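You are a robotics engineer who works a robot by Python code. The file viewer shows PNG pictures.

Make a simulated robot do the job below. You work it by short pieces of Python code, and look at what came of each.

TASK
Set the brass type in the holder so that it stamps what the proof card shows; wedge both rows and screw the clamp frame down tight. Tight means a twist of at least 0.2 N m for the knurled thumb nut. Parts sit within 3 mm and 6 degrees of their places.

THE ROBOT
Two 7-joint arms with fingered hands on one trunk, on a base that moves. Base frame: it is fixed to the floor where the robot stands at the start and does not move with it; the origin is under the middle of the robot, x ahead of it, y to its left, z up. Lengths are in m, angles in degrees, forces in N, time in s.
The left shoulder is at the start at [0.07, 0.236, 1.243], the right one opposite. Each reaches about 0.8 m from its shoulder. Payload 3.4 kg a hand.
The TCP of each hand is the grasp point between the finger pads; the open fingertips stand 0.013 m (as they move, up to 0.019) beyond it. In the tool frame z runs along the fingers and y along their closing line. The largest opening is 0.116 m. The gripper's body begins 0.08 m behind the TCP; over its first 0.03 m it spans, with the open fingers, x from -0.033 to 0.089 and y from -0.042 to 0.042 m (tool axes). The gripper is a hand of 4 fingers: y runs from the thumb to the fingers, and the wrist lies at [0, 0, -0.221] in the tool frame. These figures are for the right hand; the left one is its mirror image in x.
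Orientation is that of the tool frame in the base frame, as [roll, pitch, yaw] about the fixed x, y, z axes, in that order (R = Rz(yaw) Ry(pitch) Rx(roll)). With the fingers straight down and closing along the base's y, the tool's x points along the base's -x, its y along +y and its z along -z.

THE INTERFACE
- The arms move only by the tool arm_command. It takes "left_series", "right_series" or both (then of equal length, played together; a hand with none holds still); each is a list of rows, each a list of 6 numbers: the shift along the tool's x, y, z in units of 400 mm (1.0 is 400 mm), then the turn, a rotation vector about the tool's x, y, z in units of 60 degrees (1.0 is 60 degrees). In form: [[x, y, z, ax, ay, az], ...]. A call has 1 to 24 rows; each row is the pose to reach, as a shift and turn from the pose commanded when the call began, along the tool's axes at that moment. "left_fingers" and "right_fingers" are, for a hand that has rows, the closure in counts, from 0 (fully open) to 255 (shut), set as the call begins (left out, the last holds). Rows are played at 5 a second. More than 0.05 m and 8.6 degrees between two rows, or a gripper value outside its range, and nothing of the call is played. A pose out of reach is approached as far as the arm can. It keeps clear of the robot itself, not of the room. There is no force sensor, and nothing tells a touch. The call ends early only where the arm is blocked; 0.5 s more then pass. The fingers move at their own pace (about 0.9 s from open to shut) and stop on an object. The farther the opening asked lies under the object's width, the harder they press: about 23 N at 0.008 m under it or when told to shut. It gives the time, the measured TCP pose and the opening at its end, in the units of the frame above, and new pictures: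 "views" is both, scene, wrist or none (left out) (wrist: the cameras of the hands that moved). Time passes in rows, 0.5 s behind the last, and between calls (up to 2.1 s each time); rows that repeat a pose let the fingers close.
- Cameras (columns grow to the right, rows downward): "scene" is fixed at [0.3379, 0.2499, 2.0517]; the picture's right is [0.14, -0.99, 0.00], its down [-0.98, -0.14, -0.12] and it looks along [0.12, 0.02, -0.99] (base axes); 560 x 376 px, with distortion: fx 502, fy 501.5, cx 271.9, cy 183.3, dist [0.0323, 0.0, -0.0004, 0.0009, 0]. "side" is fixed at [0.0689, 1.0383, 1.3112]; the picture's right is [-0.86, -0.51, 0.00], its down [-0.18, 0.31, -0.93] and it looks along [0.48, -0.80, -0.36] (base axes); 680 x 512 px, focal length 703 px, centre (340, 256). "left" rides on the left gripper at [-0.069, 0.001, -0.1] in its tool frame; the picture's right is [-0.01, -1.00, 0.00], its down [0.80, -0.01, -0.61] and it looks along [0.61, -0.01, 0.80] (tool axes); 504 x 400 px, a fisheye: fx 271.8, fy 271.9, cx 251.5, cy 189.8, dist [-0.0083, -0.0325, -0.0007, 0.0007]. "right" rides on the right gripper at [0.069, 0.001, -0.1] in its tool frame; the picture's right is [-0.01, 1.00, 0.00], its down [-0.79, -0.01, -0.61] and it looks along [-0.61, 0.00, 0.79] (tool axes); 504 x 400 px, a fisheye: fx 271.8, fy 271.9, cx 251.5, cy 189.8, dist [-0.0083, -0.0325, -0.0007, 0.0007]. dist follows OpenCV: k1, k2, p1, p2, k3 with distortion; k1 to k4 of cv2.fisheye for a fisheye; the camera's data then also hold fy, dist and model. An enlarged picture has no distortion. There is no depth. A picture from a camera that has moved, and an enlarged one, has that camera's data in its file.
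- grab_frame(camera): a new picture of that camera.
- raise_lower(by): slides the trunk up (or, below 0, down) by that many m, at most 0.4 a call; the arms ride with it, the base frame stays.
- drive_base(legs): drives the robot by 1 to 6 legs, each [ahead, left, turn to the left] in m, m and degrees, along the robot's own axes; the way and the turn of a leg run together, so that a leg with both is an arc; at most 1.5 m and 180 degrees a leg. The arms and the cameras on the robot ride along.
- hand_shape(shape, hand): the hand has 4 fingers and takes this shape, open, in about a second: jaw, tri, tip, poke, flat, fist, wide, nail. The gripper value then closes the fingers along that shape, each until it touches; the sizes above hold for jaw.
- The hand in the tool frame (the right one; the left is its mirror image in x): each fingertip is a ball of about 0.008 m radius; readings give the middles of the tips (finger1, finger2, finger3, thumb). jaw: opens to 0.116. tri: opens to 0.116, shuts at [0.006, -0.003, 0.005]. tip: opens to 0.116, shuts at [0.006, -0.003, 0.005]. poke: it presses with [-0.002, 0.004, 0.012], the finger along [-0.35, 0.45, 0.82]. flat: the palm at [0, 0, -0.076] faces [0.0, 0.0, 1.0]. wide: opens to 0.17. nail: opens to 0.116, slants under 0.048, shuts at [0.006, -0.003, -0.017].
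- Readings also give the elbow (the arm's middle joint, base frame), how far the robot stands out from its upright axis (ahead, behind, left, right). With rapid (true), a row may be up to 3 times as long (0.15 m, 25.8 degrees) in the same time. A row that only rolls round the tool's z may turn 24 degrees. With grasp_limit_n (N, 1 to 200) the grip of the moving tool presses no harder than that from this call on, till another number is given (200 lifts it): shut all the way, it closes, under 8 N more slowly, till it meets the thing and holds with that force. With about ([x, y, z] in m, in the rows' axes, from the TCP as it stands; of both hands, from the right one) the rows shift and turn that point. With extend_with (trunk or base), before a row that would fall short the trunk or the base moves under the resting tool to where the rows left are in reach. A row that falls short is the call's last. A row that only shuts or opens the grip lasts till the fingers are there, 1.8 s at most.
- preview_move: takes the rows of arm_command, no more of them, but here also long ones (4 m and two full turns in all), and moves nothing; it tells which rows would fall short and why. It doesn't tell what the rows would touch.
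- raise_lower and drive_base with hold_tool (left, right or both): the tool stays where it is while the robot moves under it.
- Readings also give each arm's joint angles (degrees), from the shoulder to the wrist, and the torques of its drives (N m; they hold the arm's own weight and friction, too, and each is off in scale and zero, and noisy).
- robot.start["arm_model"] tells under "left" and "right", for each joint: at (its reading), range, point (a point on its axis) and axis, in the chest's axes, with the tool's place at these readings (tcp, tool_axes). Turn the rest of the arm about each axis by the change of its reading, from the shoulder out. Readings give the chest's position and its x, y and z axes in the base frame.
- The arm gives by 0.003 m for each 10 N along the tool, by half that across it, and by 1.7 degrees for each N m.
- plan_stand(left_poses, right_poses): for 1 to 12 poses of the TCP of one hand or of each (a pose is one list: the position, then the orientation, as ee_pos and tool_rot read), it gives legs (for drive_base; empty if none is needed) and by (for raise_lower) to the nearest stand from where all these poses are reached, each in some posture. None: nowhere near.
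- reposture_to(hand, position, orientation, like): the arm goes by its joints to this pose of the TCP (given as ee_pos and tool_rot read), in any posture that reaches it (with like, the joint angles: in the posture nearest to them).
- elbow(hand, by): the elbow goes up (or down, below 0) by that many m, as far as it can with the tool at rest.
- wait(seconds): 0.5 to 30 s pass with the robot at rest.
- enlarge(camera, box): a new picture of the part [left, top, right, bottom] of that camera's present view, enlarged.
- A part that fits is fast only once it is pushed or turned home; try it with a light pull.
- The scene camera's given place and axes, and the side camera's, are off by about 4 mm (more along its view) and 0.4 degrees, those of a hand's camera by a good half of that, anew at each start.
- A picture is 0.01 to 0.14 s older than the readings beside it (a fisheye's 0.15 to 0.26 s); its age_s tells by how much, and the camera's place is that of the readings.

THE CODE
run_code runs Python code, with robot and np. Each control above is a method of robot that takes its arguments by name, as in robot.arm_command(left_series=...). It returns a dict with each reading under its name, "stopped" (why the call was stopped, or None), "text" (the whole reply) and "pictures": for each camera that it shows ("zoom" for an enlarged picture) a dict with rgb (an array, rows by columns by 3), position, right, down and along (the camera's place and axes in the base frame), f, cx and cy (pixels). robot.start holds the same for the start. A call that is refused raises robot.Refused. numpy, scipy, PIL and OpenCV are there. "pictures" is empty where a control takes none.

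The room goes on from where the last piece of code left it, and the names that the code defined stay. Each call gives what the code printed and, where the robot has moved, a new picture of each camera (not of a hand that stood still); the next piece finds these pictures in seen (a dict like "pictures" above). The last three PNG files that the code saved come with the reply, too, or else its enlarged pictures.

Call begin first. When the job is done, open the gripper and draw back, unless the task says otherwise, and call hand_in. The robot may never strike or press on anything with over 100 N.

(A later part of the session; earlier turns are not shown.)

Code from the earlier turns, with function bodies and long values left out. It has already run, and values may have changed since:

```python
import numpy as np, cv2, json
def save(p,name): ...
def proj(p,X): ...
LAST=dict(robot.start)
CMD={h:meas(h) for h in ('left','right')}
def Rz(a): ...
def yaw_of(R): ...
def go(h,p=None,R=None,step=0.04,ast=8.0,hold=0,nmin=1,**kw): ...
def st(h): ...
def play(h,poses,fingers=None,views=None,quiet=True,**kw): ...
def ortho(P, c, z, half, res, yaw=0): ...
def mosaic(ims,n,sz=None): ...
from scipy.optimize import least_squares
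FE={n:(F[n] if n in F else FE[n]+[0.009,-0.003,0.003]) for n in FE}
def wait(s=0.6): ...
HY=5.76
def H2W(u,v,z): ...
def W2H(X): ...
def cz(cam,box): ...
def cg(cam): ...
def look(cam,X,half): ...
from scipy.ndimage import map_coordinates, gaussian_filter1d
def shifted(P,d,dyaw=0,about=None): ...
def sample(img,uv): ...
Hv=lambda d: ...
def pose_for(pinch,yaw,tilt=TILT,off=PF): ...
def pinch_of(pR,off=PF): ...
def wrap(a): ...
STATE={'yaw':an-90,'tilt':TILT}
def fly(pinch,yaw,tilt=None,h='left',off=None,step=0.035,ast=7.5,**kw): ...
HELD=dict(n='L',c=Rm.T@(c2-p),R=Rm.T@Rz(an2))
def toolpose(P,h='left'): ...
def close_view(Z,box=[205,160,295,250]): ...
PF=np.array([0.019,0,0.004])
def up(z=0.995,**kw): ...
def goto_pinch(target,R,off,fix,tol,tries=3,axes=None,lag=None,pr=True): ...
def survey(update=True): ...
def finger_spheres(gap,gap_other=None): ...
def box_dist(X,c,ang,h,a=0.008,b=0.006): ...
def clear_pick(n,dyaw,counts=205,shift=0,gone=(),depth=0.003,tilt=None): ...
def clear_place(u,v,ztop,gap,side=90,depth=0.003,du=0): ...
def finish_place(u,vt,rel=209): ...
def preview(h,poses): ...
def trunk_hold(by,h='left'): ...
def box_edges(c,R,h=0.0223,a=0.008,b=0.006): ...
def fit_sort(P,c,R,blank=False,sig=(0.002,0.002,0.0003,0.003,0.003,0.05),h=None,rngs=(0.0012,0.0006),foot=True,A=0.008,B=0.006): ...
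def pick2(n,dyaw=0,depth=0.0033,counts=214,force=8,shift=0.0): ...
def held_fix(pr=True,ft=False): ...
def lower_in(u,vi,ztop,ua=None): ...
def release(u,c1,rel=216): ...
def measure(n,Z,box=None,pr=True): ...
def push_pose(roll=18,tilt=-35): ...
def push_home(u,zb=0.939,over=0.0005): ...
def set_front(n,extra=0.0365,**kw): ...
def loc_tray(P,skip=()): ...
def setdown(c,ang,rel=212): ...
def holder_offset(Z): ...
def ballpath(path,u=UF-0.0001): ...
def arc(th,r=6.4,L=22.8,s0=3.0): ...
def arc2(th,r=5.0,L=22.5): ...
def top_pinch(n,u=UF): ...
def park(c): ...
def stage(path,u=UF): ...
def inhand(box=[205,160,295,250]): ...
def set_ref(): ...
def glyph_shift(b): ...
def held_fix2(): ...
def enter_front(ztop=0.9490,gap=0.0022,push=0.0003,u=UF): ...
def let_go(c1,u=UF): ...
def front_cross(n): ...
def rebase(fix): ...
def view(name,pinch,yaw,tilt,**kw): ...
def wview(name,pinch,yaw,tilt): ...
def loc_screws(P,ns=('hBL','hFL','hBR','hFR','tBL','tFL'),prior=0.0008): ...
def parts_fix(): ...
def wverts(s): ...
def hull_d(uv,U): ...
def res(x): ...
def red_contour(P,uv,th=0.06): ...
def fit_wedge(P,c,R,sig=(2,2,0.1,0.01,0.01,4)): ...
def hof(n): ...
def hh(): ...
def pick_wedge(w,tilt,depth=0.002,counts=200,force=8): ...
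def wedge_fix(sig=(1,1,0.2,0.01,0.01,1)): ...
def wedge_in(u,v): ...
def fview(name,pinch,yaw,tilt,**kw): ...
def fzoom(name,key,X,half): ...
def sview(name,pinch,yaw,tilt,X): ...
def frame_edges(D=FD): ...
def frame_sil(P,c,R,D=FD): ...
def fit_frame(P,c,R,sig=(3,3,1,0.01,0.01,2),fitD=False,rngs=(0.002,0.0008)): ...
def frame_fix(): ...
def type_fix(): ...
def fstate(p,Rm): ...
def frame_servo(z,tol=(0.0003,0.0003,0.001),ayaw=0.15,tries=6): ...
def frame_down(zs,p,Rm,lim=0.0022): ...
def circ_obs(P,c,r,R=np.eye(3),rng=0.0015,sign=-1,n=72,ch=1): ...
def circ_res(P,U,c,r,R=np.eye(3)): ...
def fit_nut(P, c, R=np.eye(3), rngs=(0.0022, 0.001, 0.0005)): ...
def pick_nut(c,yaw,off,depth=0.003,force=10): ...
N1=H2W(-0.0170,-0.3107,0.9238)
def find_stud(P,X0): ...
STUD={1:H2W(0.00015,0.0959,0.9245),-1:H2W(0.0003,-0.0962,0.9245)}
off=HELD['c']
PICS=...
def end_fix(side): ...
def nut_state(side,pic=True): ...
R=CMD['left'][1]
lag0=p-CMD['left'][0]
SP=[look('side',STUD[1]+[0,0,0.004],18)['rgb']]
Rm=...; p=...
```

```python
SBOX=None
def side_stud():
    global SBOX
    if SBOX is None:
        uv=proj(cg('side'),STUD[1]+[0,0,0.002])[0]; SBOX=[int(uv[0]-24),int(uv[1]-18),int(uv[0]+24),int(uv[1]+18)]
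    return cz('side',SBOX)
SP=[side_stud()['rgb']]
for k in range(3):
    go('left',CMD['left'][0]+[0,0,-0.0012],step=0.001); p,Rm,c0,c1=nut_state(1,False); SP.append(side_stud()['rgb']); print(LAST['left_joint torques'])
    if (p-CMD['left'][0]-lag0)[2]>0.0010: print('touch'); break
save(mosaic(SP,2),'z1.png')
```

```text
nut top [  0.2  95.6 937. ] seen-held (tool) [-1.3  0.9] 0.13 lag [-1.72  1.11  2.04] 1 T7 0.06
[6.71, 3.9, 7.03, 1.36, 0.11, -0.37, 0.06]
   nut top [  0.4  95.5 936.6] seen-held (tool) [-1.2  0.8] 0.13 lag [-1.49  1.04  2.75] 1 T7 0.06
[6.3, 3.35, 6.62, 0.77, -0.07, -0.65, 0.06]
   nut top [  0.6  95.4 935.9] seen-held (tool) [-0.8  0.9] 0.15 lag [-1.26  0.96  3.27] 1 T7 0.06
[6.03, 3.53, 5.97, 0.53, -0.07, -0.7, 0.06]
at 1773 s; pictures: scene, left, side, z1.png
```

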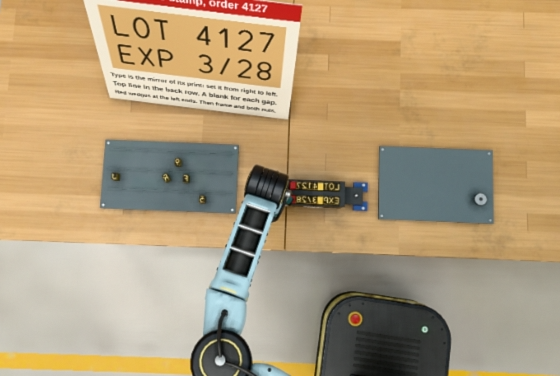

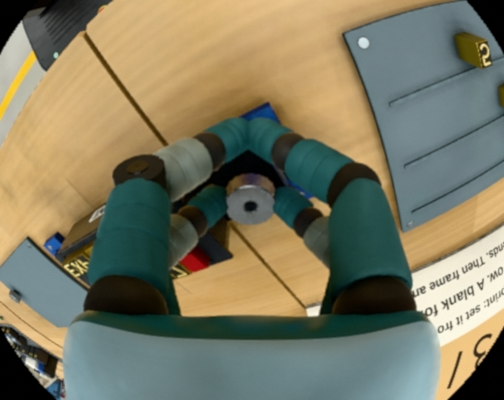

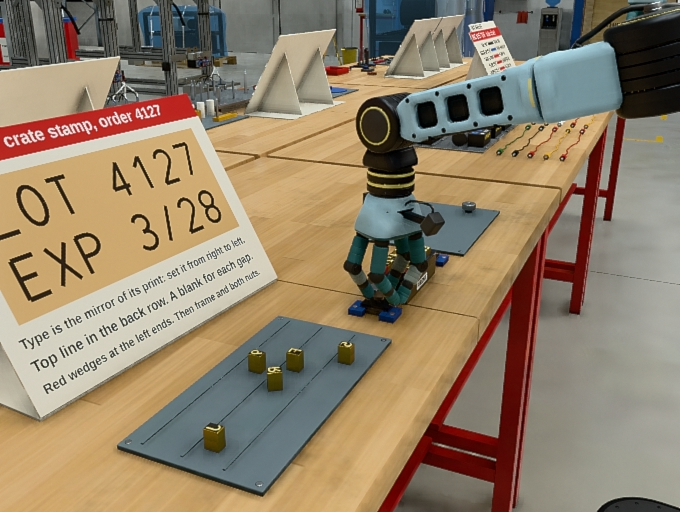

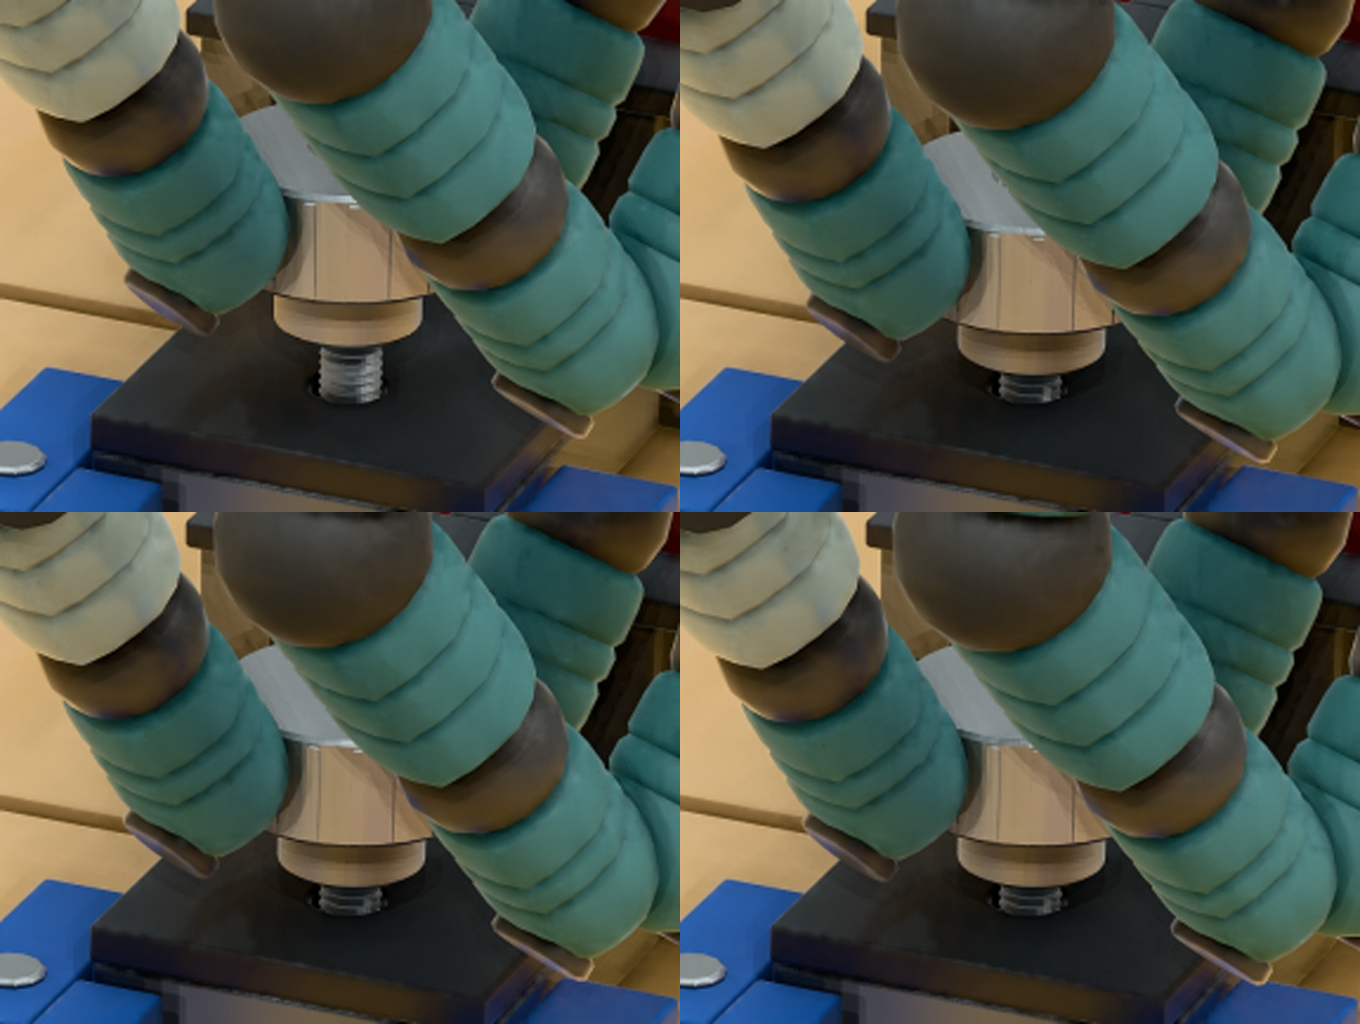

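```python
def turn(y1,off,dz=0,ast=7.5,**kw):
    return fly(pinch_of(CMD['left'],off)+[0,0,dz],y1,0,off=off,ast=ast,**kw)
SP=[side_stud()['rgb']]
turn(HY+120,off,dz=0.0006); p,Rm,c0,c1=nut_state(1); SP.append(side_stud()['rgb'])
turn(HY+80,off); p,Rm,c0,c1=nut_state(1); SP.append(side_stud()['rgb'])
turn(HY+42,off); p,Rm,c0,c1=nut_state(1); SP.append(side_stud()['rgb']); st('left')
save(np.hstack(PICS),'z0.png'); PICS.clear(); save(mosaic(SP,2),'z1.png')
```

```text
nut top [  0.1  95.8 935.8] seen-held (tool) [-0.4  0.9] 0.2 lag [-1.9   1.34  2.53] 2 T7 0.02
   nut top [  0.3  96.1 935.3] seen-held (tool) [0.6 0.3] 0.03 lag [-1.63  1.73  1.98] 2 T7 0.08
   nut top [ -0.4  95.9 934.3] seen-held (tool) [0.5 0.1] 0.01 lag [-2.25  1.56  1.  ] 2 T7 0.01
left t 1779.8 pos [0.4775 0.2778 0.9346] yaw 47.9 err [-1.8  0.6  1. ] [ 0.2 -0.1  0.1] gap 0.0029 J [70.4, 71.1, -85.3, 78.0, -93.5, 75.1, -34.8]
at 1780 s; pictures: scene, left, side, z0.png, z1.png
```

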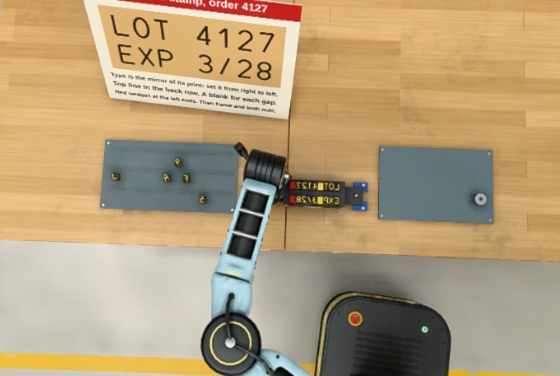

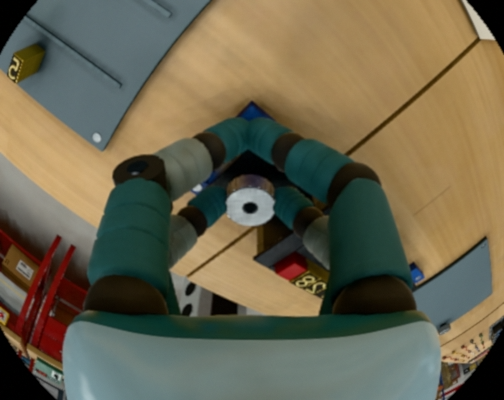

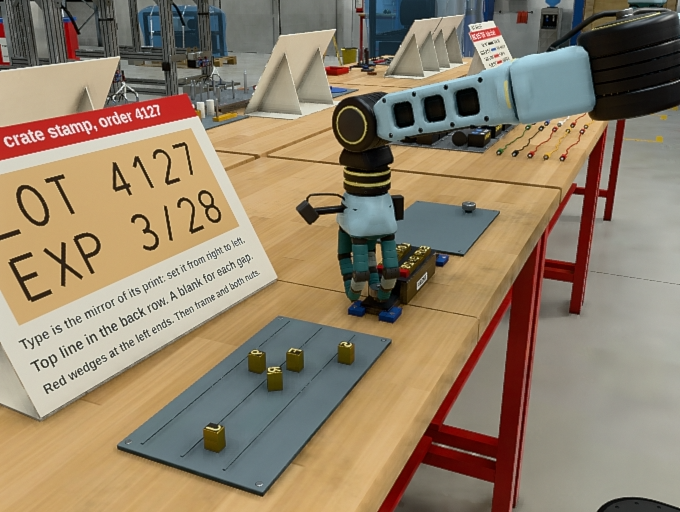

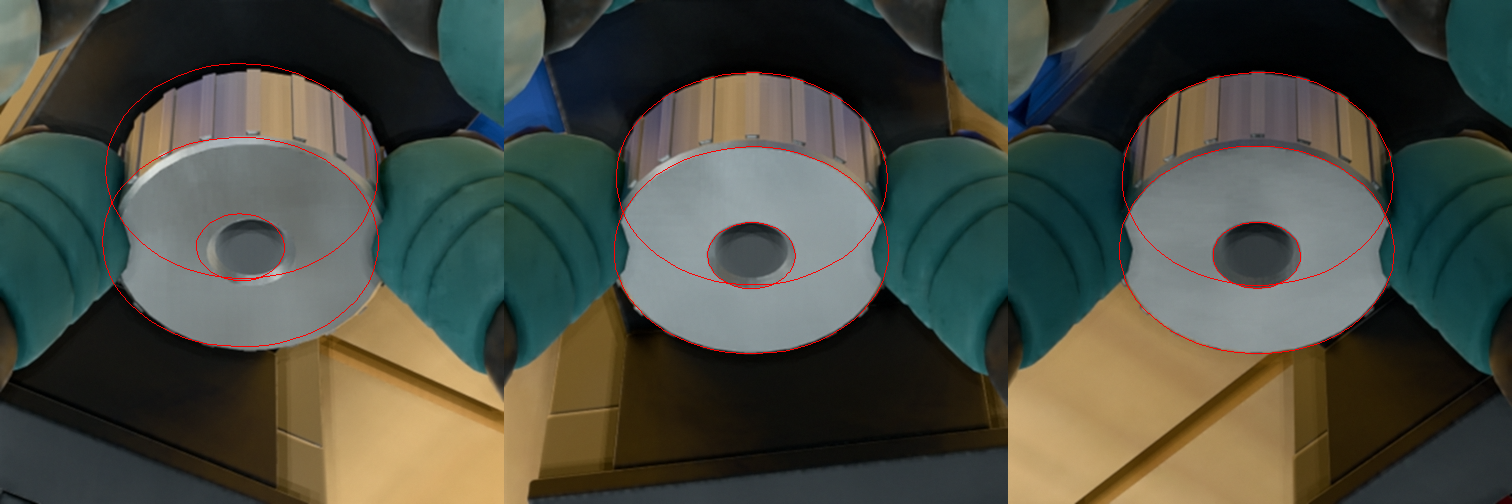

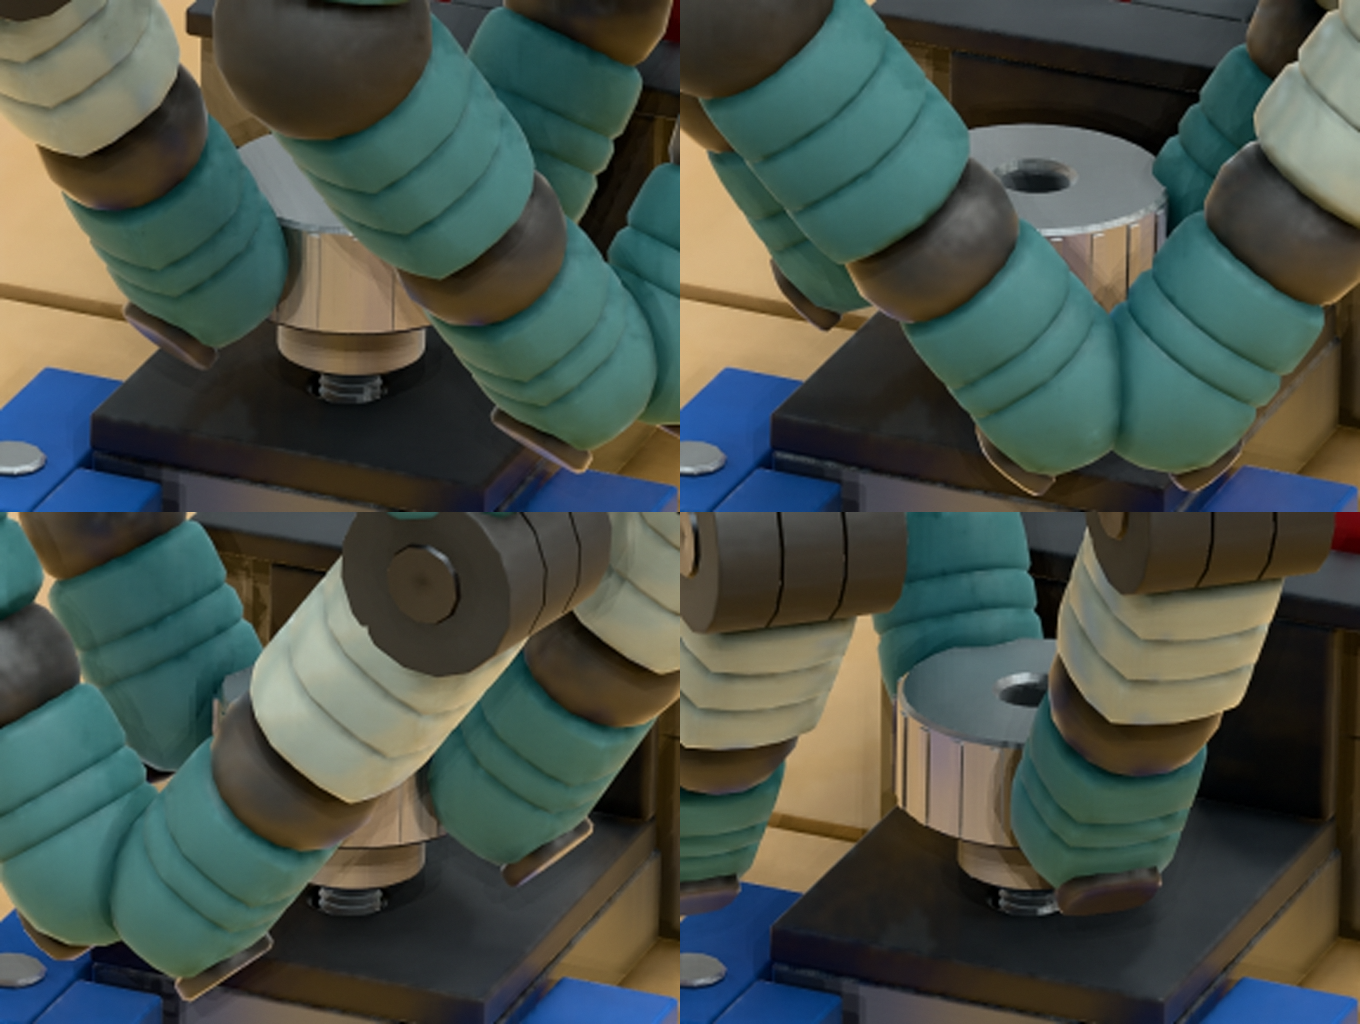

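```python
NUT={1:dict(z=0.9362,turned=108),-1:{}}
def arc(y1,off,dz=0,lead=1,ast=8.0,**kw):
    q=pinch_of(CMD['left'],off); y0=STATE['yaw']; n=int(np.ceil(abs(y1-y0)/ast))
    ps=[pose_for(q,y0,0,off)]*lead+[pose_for(q+[0,0,dz*i/n],y0+(y1-y0)*i/n,0,off) for i in range(1,n+1)]
    r=play('left',ps,**kw)
    if r['bad']: raise RuntimeError('stroke fell short')
    STATE.update(yaw=y1,tilt=0); return r
def centre(side,off,depth,tol=0.0007,tries=2,pr=True):
    tgt=np.r_[STUD[side][:2],NUT[side]['z']-depth]
    for k in range(tries+1):
        p,Rm,Z,info=end_fix(side); e=p+Rm@off-tgt
        if np.abs(e).max()<tol or k==tries: break
        if np.abs(e).max()>0.005: raise RuntimeError('large error')
        go('left',CMD['left'][0]-0.7*e)
    return Hv(e),info['n'],Z
def stroke(side,off,ya=130,yb=50,depth=0.003,force=8,opn=185,snap=None):
    arc(HY+ya,off,fingers=opn,lead=2); e,n,Z=centre(side,off,depth,tol=0.0009,tries=1); t0=LAST['left_joint torques'][6]
    if snap is not None: snap()
    arc(HY+yb,off,dz=-(ya-yb)/360*0.001,fingers=255,grasp_limit_n=force,lead=3); ft=LAST['left_fingertips']; k=(1,2) if off[0]>0 else (0,3)
    NUT[side]['z']-=(ya-yb)/360*0.001; NUT[side]['turned']+=ya-yb
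    print('turned',NUT[side]['turned'],'err',e.round(1),n,'T7',t0,LAST['left_joint torques'][6],'tips',ft[k[0]][1],ft[k[1]][1],'t',LAST['clock'])
SP=[]
go('left',CMD['left'][0]+[0,0,0.002],fingers=188,hold=1)
try:
    for i in range(6): stroke(1,PF,snap=lambda:SP.append(side_stud()['rgb'][100:480,170:530]))
finally: save(mosaic(SP,3),'z1.png')
```

```text
turned 188 err [-0.4 -0.4 -0.2] 3 T7 0.0 0.08 tips 0.0188 -0.0197 t 1793.4
turned 268 err [-0.2 -0.1 -0.2] 3 T7 0.01 0.08 tips 0.0191 -0.0181 t 1803.3
turned 348 err [0.7 0.  0.8] 4 T7 -0.01 -0.01 tips 0.0183 -0.018 t 1812.5
turned 428 err [-0.2 -0.2  0.4] 2 T7 0.0 0.03 tips 0.0183 -0.0188 t 1821.5
turned 508 err [0.4 0.3 0.6] 2 T7 0.05 0.02 tips 0.0184 -0.019 t 1834.7
turned 588 err [-0.1  0.2  0.2] 3 T7 0.04 0.0 tips 0.0177 -0.0196 t 1844.4
at 1844 s; pictures: scene, left, side, z1.png
```

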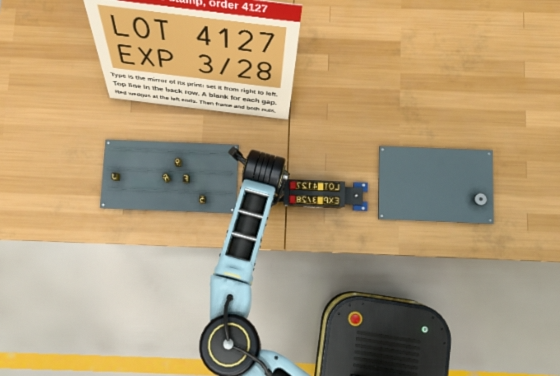

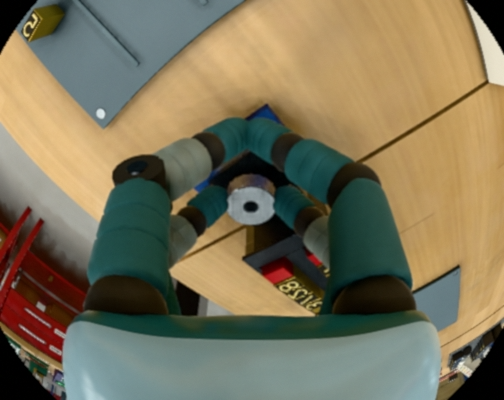

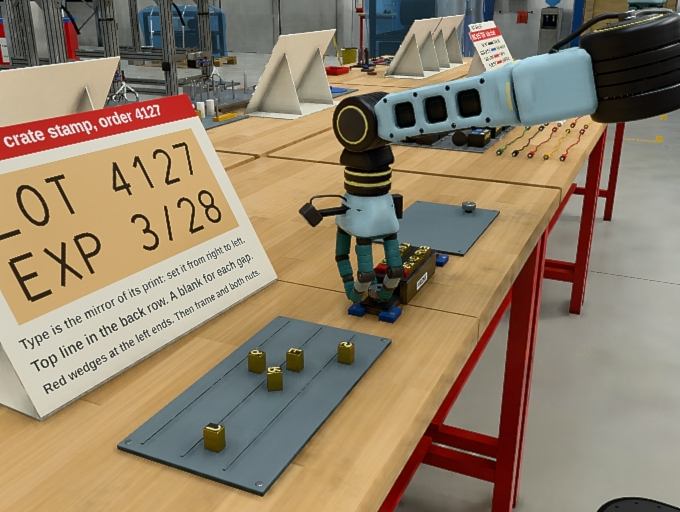

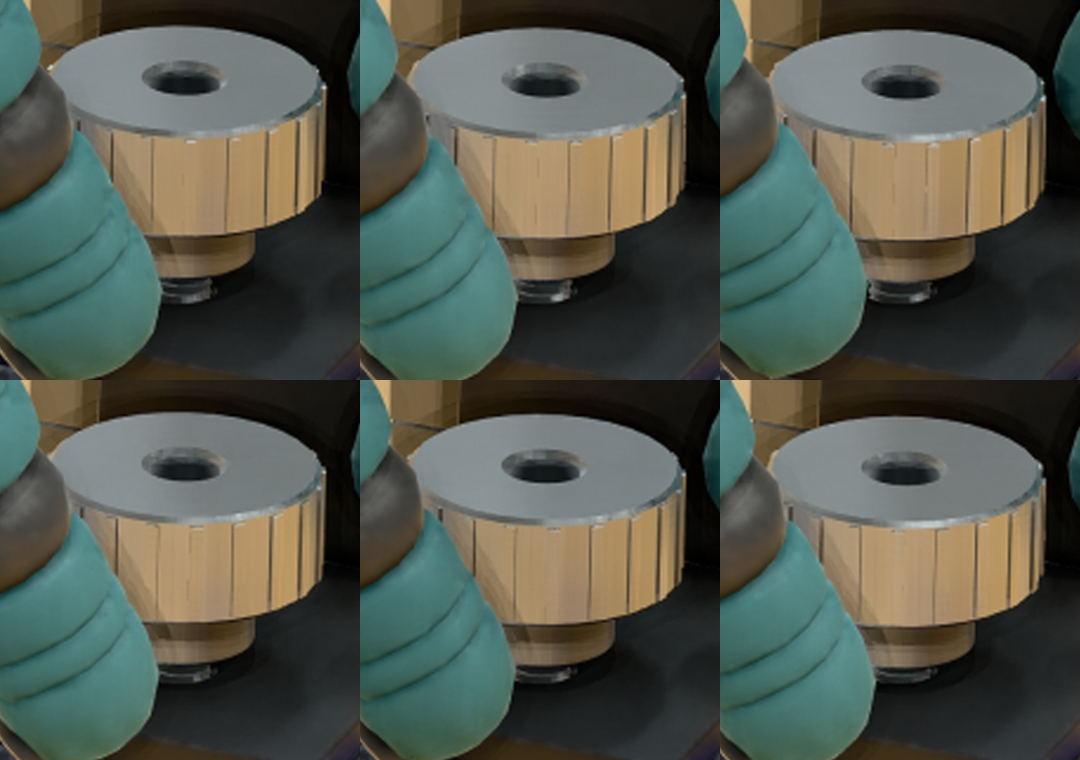

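```python
def top_edge(im):
    g=gaussian_filter1d(im[:120,150:220,2].astype(float).mean(1),1.5,order=1); j=g[:90].argmax(); a,b,c=g[j-1:j+2]; return j+0.5*(a-c)/(a-2*b+c)
print([round(top_edge(i),1) for i in SP]); SP=[]; HH=[]
def snapL():
    im=side_stud()['rgb'][100:480,170:530]; SP.append(im); HH.append(top_edge(im)); print('   edge',round(HH[-1],1),end=' ')
try:
    for i in range(11):
        stroke(1,PF,snap=snapL,ya=128,yb=52,depth=0.0028)
        if abs(LAST['left_joint torques'][6])>0.14 or (len(HH)>2 and HH[-1]-HH[-3]<1.5): break
finally: save(mosaic(SP[-6:],3),'z1.png')
```

```text
[np.float64(26.4), np.float64(28.5), np.float64(30.2), np.float64(32.3), np.float64(34.3), np.float64(36.4)]
   edge 38.6 turned 664 err [-0.2  0.7  0.5] 3 T7 0.04 -0.02 tips 0.0182 -0.0178 t 1853.5
   edge 40.7 turned 740 err [ 0.3 -0.1 -0.1] 2 T7 0.03 0.03 tips 0.0177 -0.0188 t 1866.9
   edge 42.2 turned 816 err [ 0.5 -0.1  0.5] 3 T7 0.03 0.02 tips 0.0176 -0.0191 t 1879.2
   edge 44.1 turned 892 err [-0.3  0.8 -0.7] 3 T7 0.02 0.0 tips 0.0176 -0.0185 t 1888.2
   edge 46.1 turned 968 err [-0.  -0.1  0.5] 2 T7 0.05 0.01 tips 0.0181 -0.0184 t 1901.5
   edge 48.2 turned 1044 err [ 0.8 -0.3  0.5] 4 T7 0.01 0.03 tips 0.0189 -0.0177 t 1911.1
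   edge 50.3 turned 1120 err [ 0.1 -0.6  0.7] 3 T7 0.03 0.03 tips 0.0184 -0.0192 t 1923.3
   edge 52.3 turned 1196 err [ 0.  -0.7  0.6] 3 T7 0.03 0.07 tips 0.0193 -0.0198 t 1936.7
   edge 54.1 turned 1272 err [-0.4 -0.4  0.2] 3 T7 -0.01 0.03 tips 0.0179 -0.0181 t 1945.5
   edge 55.6 turned 1348 err [ 0.8  0.5 -0.4] 2 T7 0.01 0.01 tips 0.0192 -0.0178 t 1955.7
   edge 57.8 turned 1424 err [-0.2 -0.3 -0.6] 3 T7 0.01 -0.01 tips 0.0177 -0.0191 t 1968.8
at 1969 s; pictures: scene, left, side, z1.png
```

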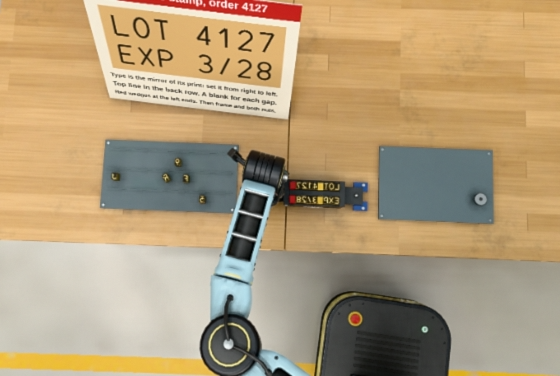

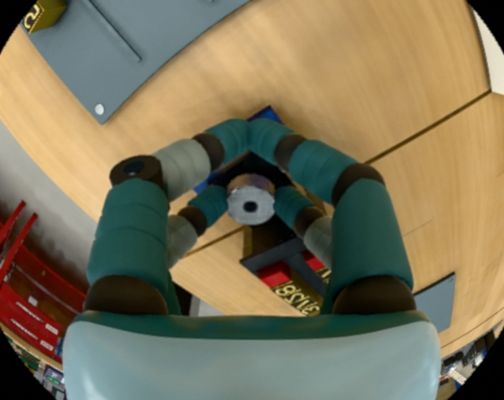

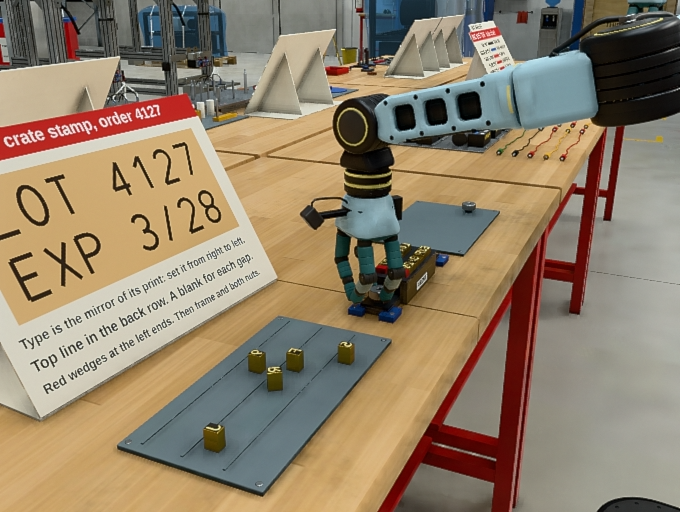

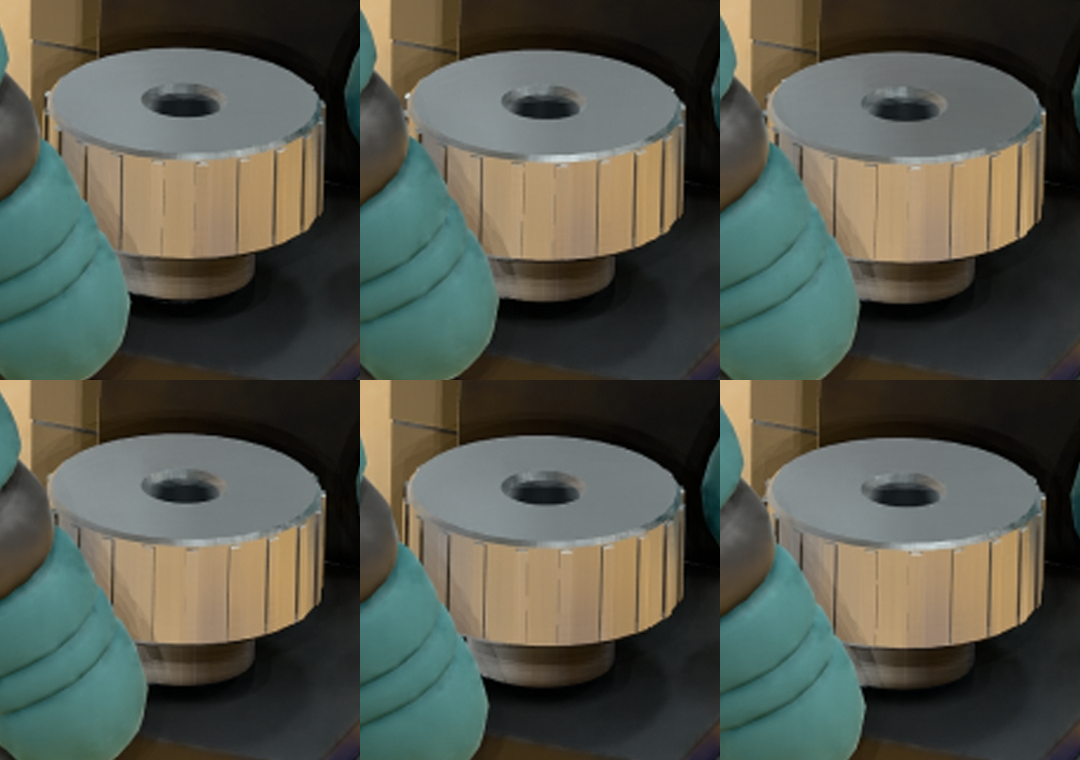

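```python
SP=[]
try:
    for i in range(8):
        stroke(1,PF,snap=snapL,ya=127,yb=53,depth=0.0028)
        if abs(LAST['left_joint torques'][6])>0.13 or (HH[-1]-HH[-2]<0.7): break
finally: save(mosaic(SP[-6:],3),'z1.png')
print(LAST['left_joint torques']); st('left')
```

```text
edge 59.9 turned 1498 err [0.2 0.1 0.2] 4 T7 0.03 0.0 tips 0.0181 -0.0187 t 1984.1
   edge 61.4 turned 1572 err [-0.2 -0.2 -0.8] 3 T7 0.0 -0.06 tips 0.0177 -0.0193 t 1996.1
   edge 62.1 turned 1646 err [ 0.7  0.3 -0.6] 3 T7 0.03 -0.02 tips 0.0184 -0.0177 t 2009.5
   edge 62.2 turned 1720 err [0.7 0.  0.2] 3 T7 0.05 0.02 tips 0.0185 -0.0177 t 2019.9
[6.39, 5.76, 5.96, 1.26, 0.04, 0.03, 0.02]
left t 2019.9 pos [0.4753 0.2797 0.9332] yaw 59.0 err [-1.1  0.3  1.9] [ 0.1 -0.2  0.2] gap 0.0035 J [65.9, 71.5, -80.4, 78.4, -94.9, 75.2, -23.9]
at 2020 s; pictures: scene, left, side, z1.png
```

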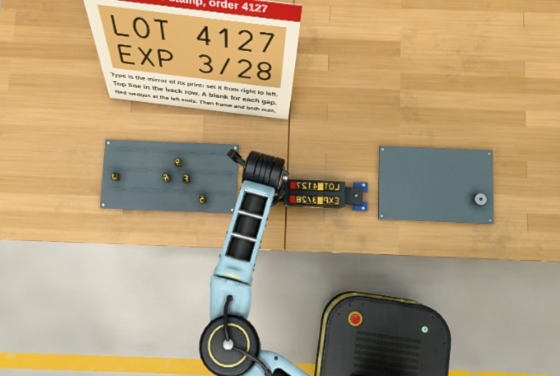

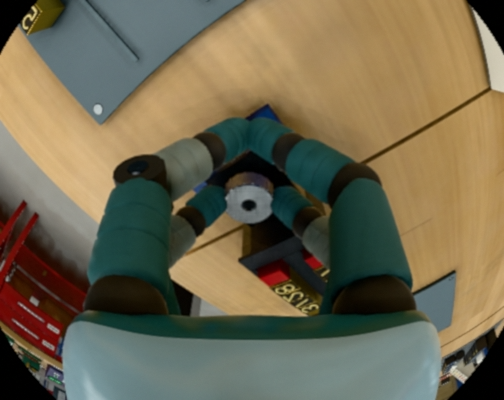

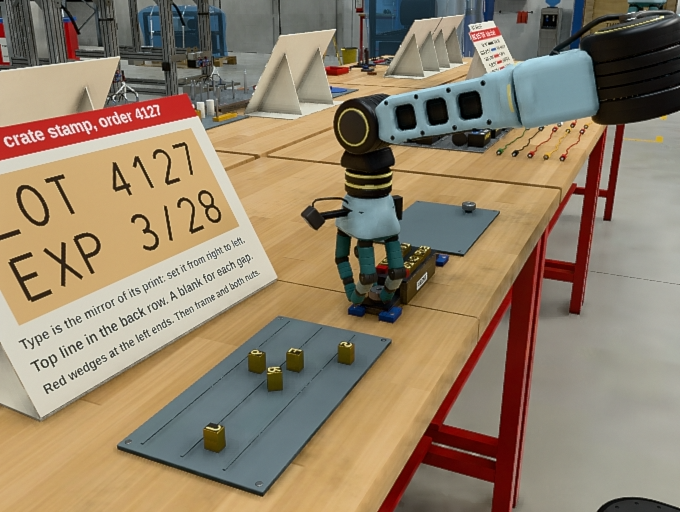

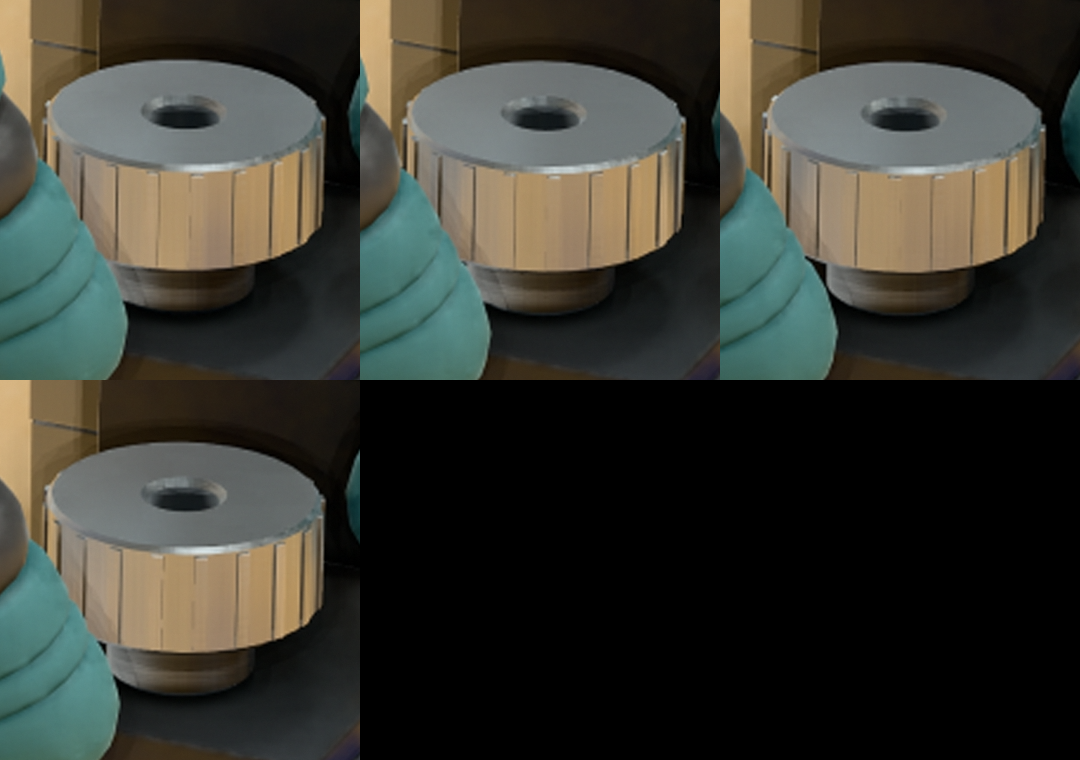

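```python
NUT[1]['z']=0.9321
def rib_phase(b,c,yaw):
    a=np.radians(yaw+np.arange(-48,48.01,0.5)); zs=np.linspace(-0.0025,-0.009,14)
    X=c+np.stack([0.01335*np.cos(a)[None]+0*zs[:,None],0.01335*np.sin(a)[None]+0*zs[:,None],zs[:,None]+0*a[None]],-1)
    g=sample(b['rgb'].astype(np.float32),proj(b,X.reshape(-1,3)).reshape(len(zs),len(a),2)).sum(-1).mean(0)
    h=np.abs(g-gaussian_filter1d(g,4)); w=np.hanning(len(a)); z=((h-np.average(h,weights=w))*w*np.exp(1j*20*a)).sum()
    return np.degrees(np.angle(z))/20
def fit_top(b,c):
    for rng in (0.0012,0.0005):
        U=circ_obs(b,c,0.0131,rng=rng,sign=0); d=U-proj(b,c)[0]; U=U[(d[:,1]>35)]
        U2=circ_obs(b,c,0.00405,rng=rng*0.7,sign=0)
        f=least_squares(lambda x:np.r_[circ_res(b,U,c+np.r_[x,0]*1e-3,0.0130)*1e4,circ_res(b,U2,c+np.r_[x,0]*1e-3,0.00405)*1e4],np.zeros(2),loss='cauchy'); c=c+np.r_[f.x,0]*1e-3
    return c
def nut_look(side):
    wait(0.5); b=cz('left',HELD['box']); c=fit_top(b,np.r_[STUD[side][:2],NUT[side]['z']]); p,Rm=toolpose(b); return b,c,rib_phase(b,c,STATE['yaw']),Rm.T@(c-p),yaw_of(Rm)
def tighten(side,off,ya=122,yb=62,step=5,depth=0.0045):
    arc(HY+ya,off,fingers=185,lead=2); print(centre(side,off,depth,tol=0.0006,tries=3)[:2]); b,c,ph,ct,yw=nut_look(side); print('open: phase',round(ph,1),'T7',LAST['left_joint torques'][6]); ims=[b['rgb']]
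    go('left',fingers=255,grasp_limit_n=200,hold=3); b,c,ph,ct,yw=nut_look(side); print('shut: phase',round(ph,1),LAST['left_fingertips'],LAST['left_joint torques'][4:]); ims.append(b['rgb'])
    for y in np.arange(ya-step,yb-0.1,-step):
        arc(HY+y,off,lead=0); t=LAST['left_joint torques'][6]; b,c,ph,ct,yw=nut_look(side); ims.append(b['rgb']); ft=LAST['left_fingertips']; k=(1,2) if off[0]>0 else (0,3)
        print('yaw',y,round(yw-HY,1),'phase',round(ph,1),'T7',t,LAST['left_joint torques'][6],'nut in tool',(ct*1000).round(1),'tips',ft[k[0]],ft[k[1]])
    return ims
ims=tighten(1,PF); save(mosaic([i[40:400] for i in ims[::2]],4,(378,270)),'z0.png')
```

```text
(array([-0.06, -0.14, -0.12]), 3)
open: phase 0.4 T7 0.05
shut: phase 0.7 [[-0.0191, 0.006, 0.0055], [0.0192, 0.0173, 0.0042], [0.0191, -0.018, 0.004], [-0.0194, -0.0039, 0.0045]] [-0.05, -0.01, 0.08]
yaw 117.0 117.5 phase -5.2 T7 -0.02 0.0 nut in tool [19.4  1.1 -1.2] tips [0.0192, 0.0173, 0.0042] [0.0191, -0.018, 0.004]
yaw 112.0 112.7 phase -0.6 T7 -0.01 -0.04 nut in tool [17.8 -0.1 -1.5] tips [0.0192, 0.0173, 0.0042] [0.0186, -0.0175, 0.0039]
yaw 107.0 107.5 phase -6.2 T7 -0.07 -0.04 nut in tool [18.9  0.1 -0.1] tips [0.0192, 0.0173, 0.0042] [0.0191, -0.0174, 0.0036]
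yaw 102.0 102.5 phase 7.2 T7 -0.09 -0.1 nut in tool [18.8 -0.  -0.1] tips [0.0192, 0.0173, 0.0042] [0.0197, -0.0172, 0.0048]
yaw 97.0 97.4 phase 2.2 T7 -0.08 -0.08 nut in tool [19.1  0.  -0.3] tips [0.0192, 0.0173, 0.0042] [0.0186, -0.0176, 0.0039]
yaw 92.0 92.6 phase -2.2 T7 -0.12 -0.1 nut in tool [19.2  0.  -0.2] tips [0.0192, 0.0173, 0.0042] [0.0186, -0.0176, 0.0039]
yaw 87.0 87.6 phase -7.3 T7 -0.08 -0.07 nut in tool [18.6 -0.  -0.9] tips [0.0192, 0.0173, 0.0042] [0.0188, -0.0182, 0.004]
yaw 82.0 82.6 phase 7.2 T7 -0.15 -0.12 nut in tool [18.8  0.  -0.2] tips [0.0192, 0.0173, 0.0042] [0.0188, -0.0182, 0.004]
yaw 77.0 77.4 phase 3.0 T7 -0.16 -0.09 nut in tool [17.9  0.  -0.7] tips [0.0192, 0.0173, 0.0042] [0.0188, -0.0182, 0.004]
yaw 72.0 72.6 phase -1.7 T7 -0.13 -0.14 nut in tool [18.1  0.1 -0.8] tips [0.0192, 0.0173, 0.0042] [0.0188, -0.0182, 0.004]
yaw 67.0 67.7 phase -6.2 T7 -0.13 -0.14 nut in tool [18.1  0.1 -0.8] tips [0.0192, 0.0173, 0.0042] [0.0188, -0.0182, 0.004]
yaw 62.0 62.6 phase 7.7 T7 -0.13 -0.18 nut in tool [18.2  0.1 -0.7] tips [0.0192, 0.0173, 0.0042] [0.0188, -0.0182, 0.004]
at 2043 s; pictures: scene, left, side, z0.png
```

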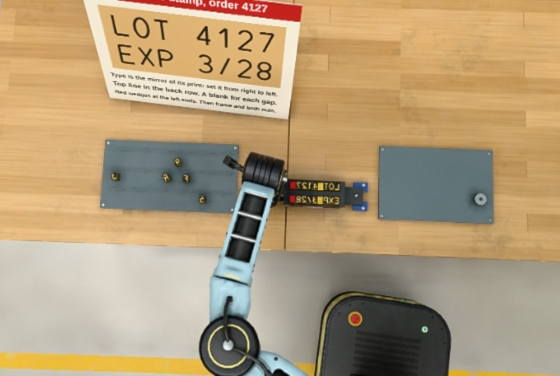

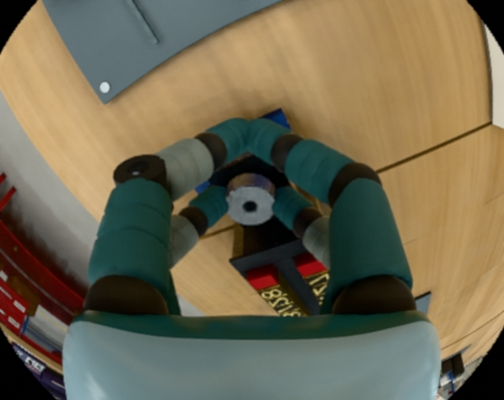

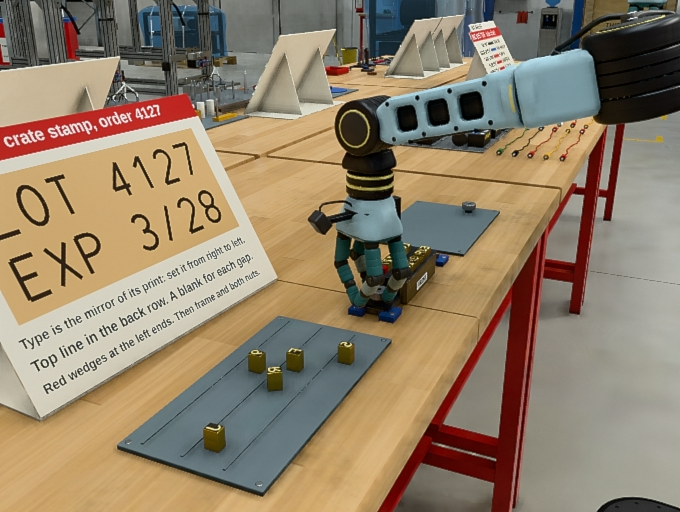

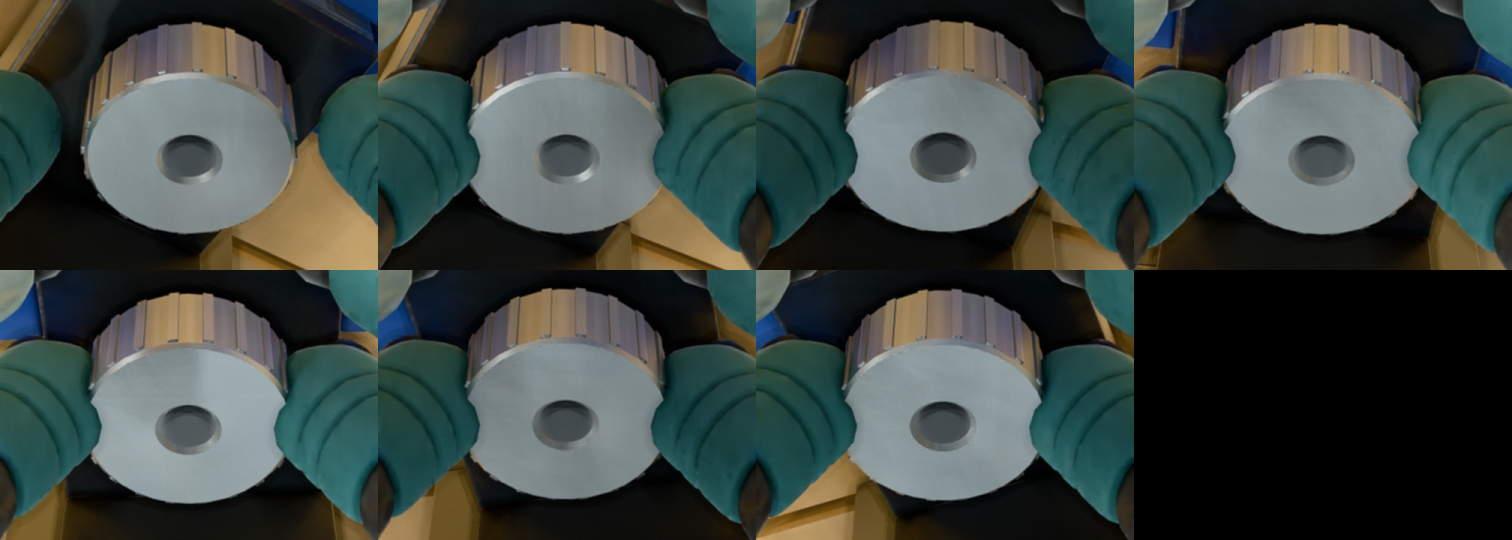

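```python
ims=tighten(1,PF,step=6); save(mosaic([i[40:400] for i in ims[::2]],3,(378,270)),'z0.png')
```

```text
(array([-0.47,  0.14, -0.19]), 4)
open: phase -6.3 T7 0.03
shut: phase -5.8 [[-0.0192, 0.0068, 0.0028], [0.0188, 0.0169, 0.0039], [0.0196, -0.0182, 0.0042], [-0.0189, -0.0021, 0.002]] [0.28, -0.55, 0.04]
yaw 116.0 116.6 phase -4.9 T7 -0.03 -0.06 nut in tool [20.4 -0.6 -1.9] tips [0.0188, 0.0169, 0.0039] [0.0196, -0.0182, 0.0042]
yaw 110.0 110.5 phase -6.3 T7 -0.12 -0.11 nut in tool [20.5 -0.3 -2.2] tips [0.0188, 0.0169, 0.0039] [0.0196, -0.0182, 0.0042]
yaw 104.0 104.3 phase -7.2 T7 -0.01 -0.04 nut in tool [21.  -0.4  1. ] tips [0.0188, 0.0169, 0.0039] [0.0196, -0.0182, 0.0042]
yaw 98.0 98.6 phase -7.7 T7 -0.02 -0.07 nut in tool [19.1 -0.4 -0.6] tips [0.0188, 0.0169, 0.0039] [0.0196, -0.0182, 0.0042]
yaw 92.0 92.7 phase -8.3 T7 -0.19 -0.14 nut in tool [18.3 -0.4 -1. ] tips [0.0188, 0.0169, 0.0039] [0.0196, -0.0182, 0.0042]
yaw 86.0 86.7 phase 4.5 T7 -0.19 -0.16 nut in tool [18.1 -0.3 -0.7] tips [0.0188, 0.0169, 0.0039] [0.0196, -0.0182, 0.0042]
yaw 80.0 80.2 phase -1.2 T7 -0.04 -0.06 nut in tool [15.   0.8 -1.5] tips [0.0188, 0.0169, 0.0039] [0.0196, -0.0182, 0.0042]
yaw 74.0 74.5 phase 4.2 T7 -0.14 -0.09 nut in tool [14.6 -0.5 -0.3] tips [0.0193, 0.0162, 0.0035] [0.0196, -0.0182, 0.0042]
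yaw 68.0 68.3 phase 3.8 T7 -0.08 -0.08 nut in tool [15.9 -0.5 -0.9] tips [0.0194, 0.0171, 0.0044] [0.0196, -0.0182, 0.0042]
yaw 62.0 62.4 phase 3.8 T7 -0.13 -0.13 nut in tool [16.6 -0.5 -0.7] tips [0.0194, 0.0171, 0.0044] [0.0196, -0.0182, 0.0042]
at 2067 s; pictures: scene, left, side, z0.png
```

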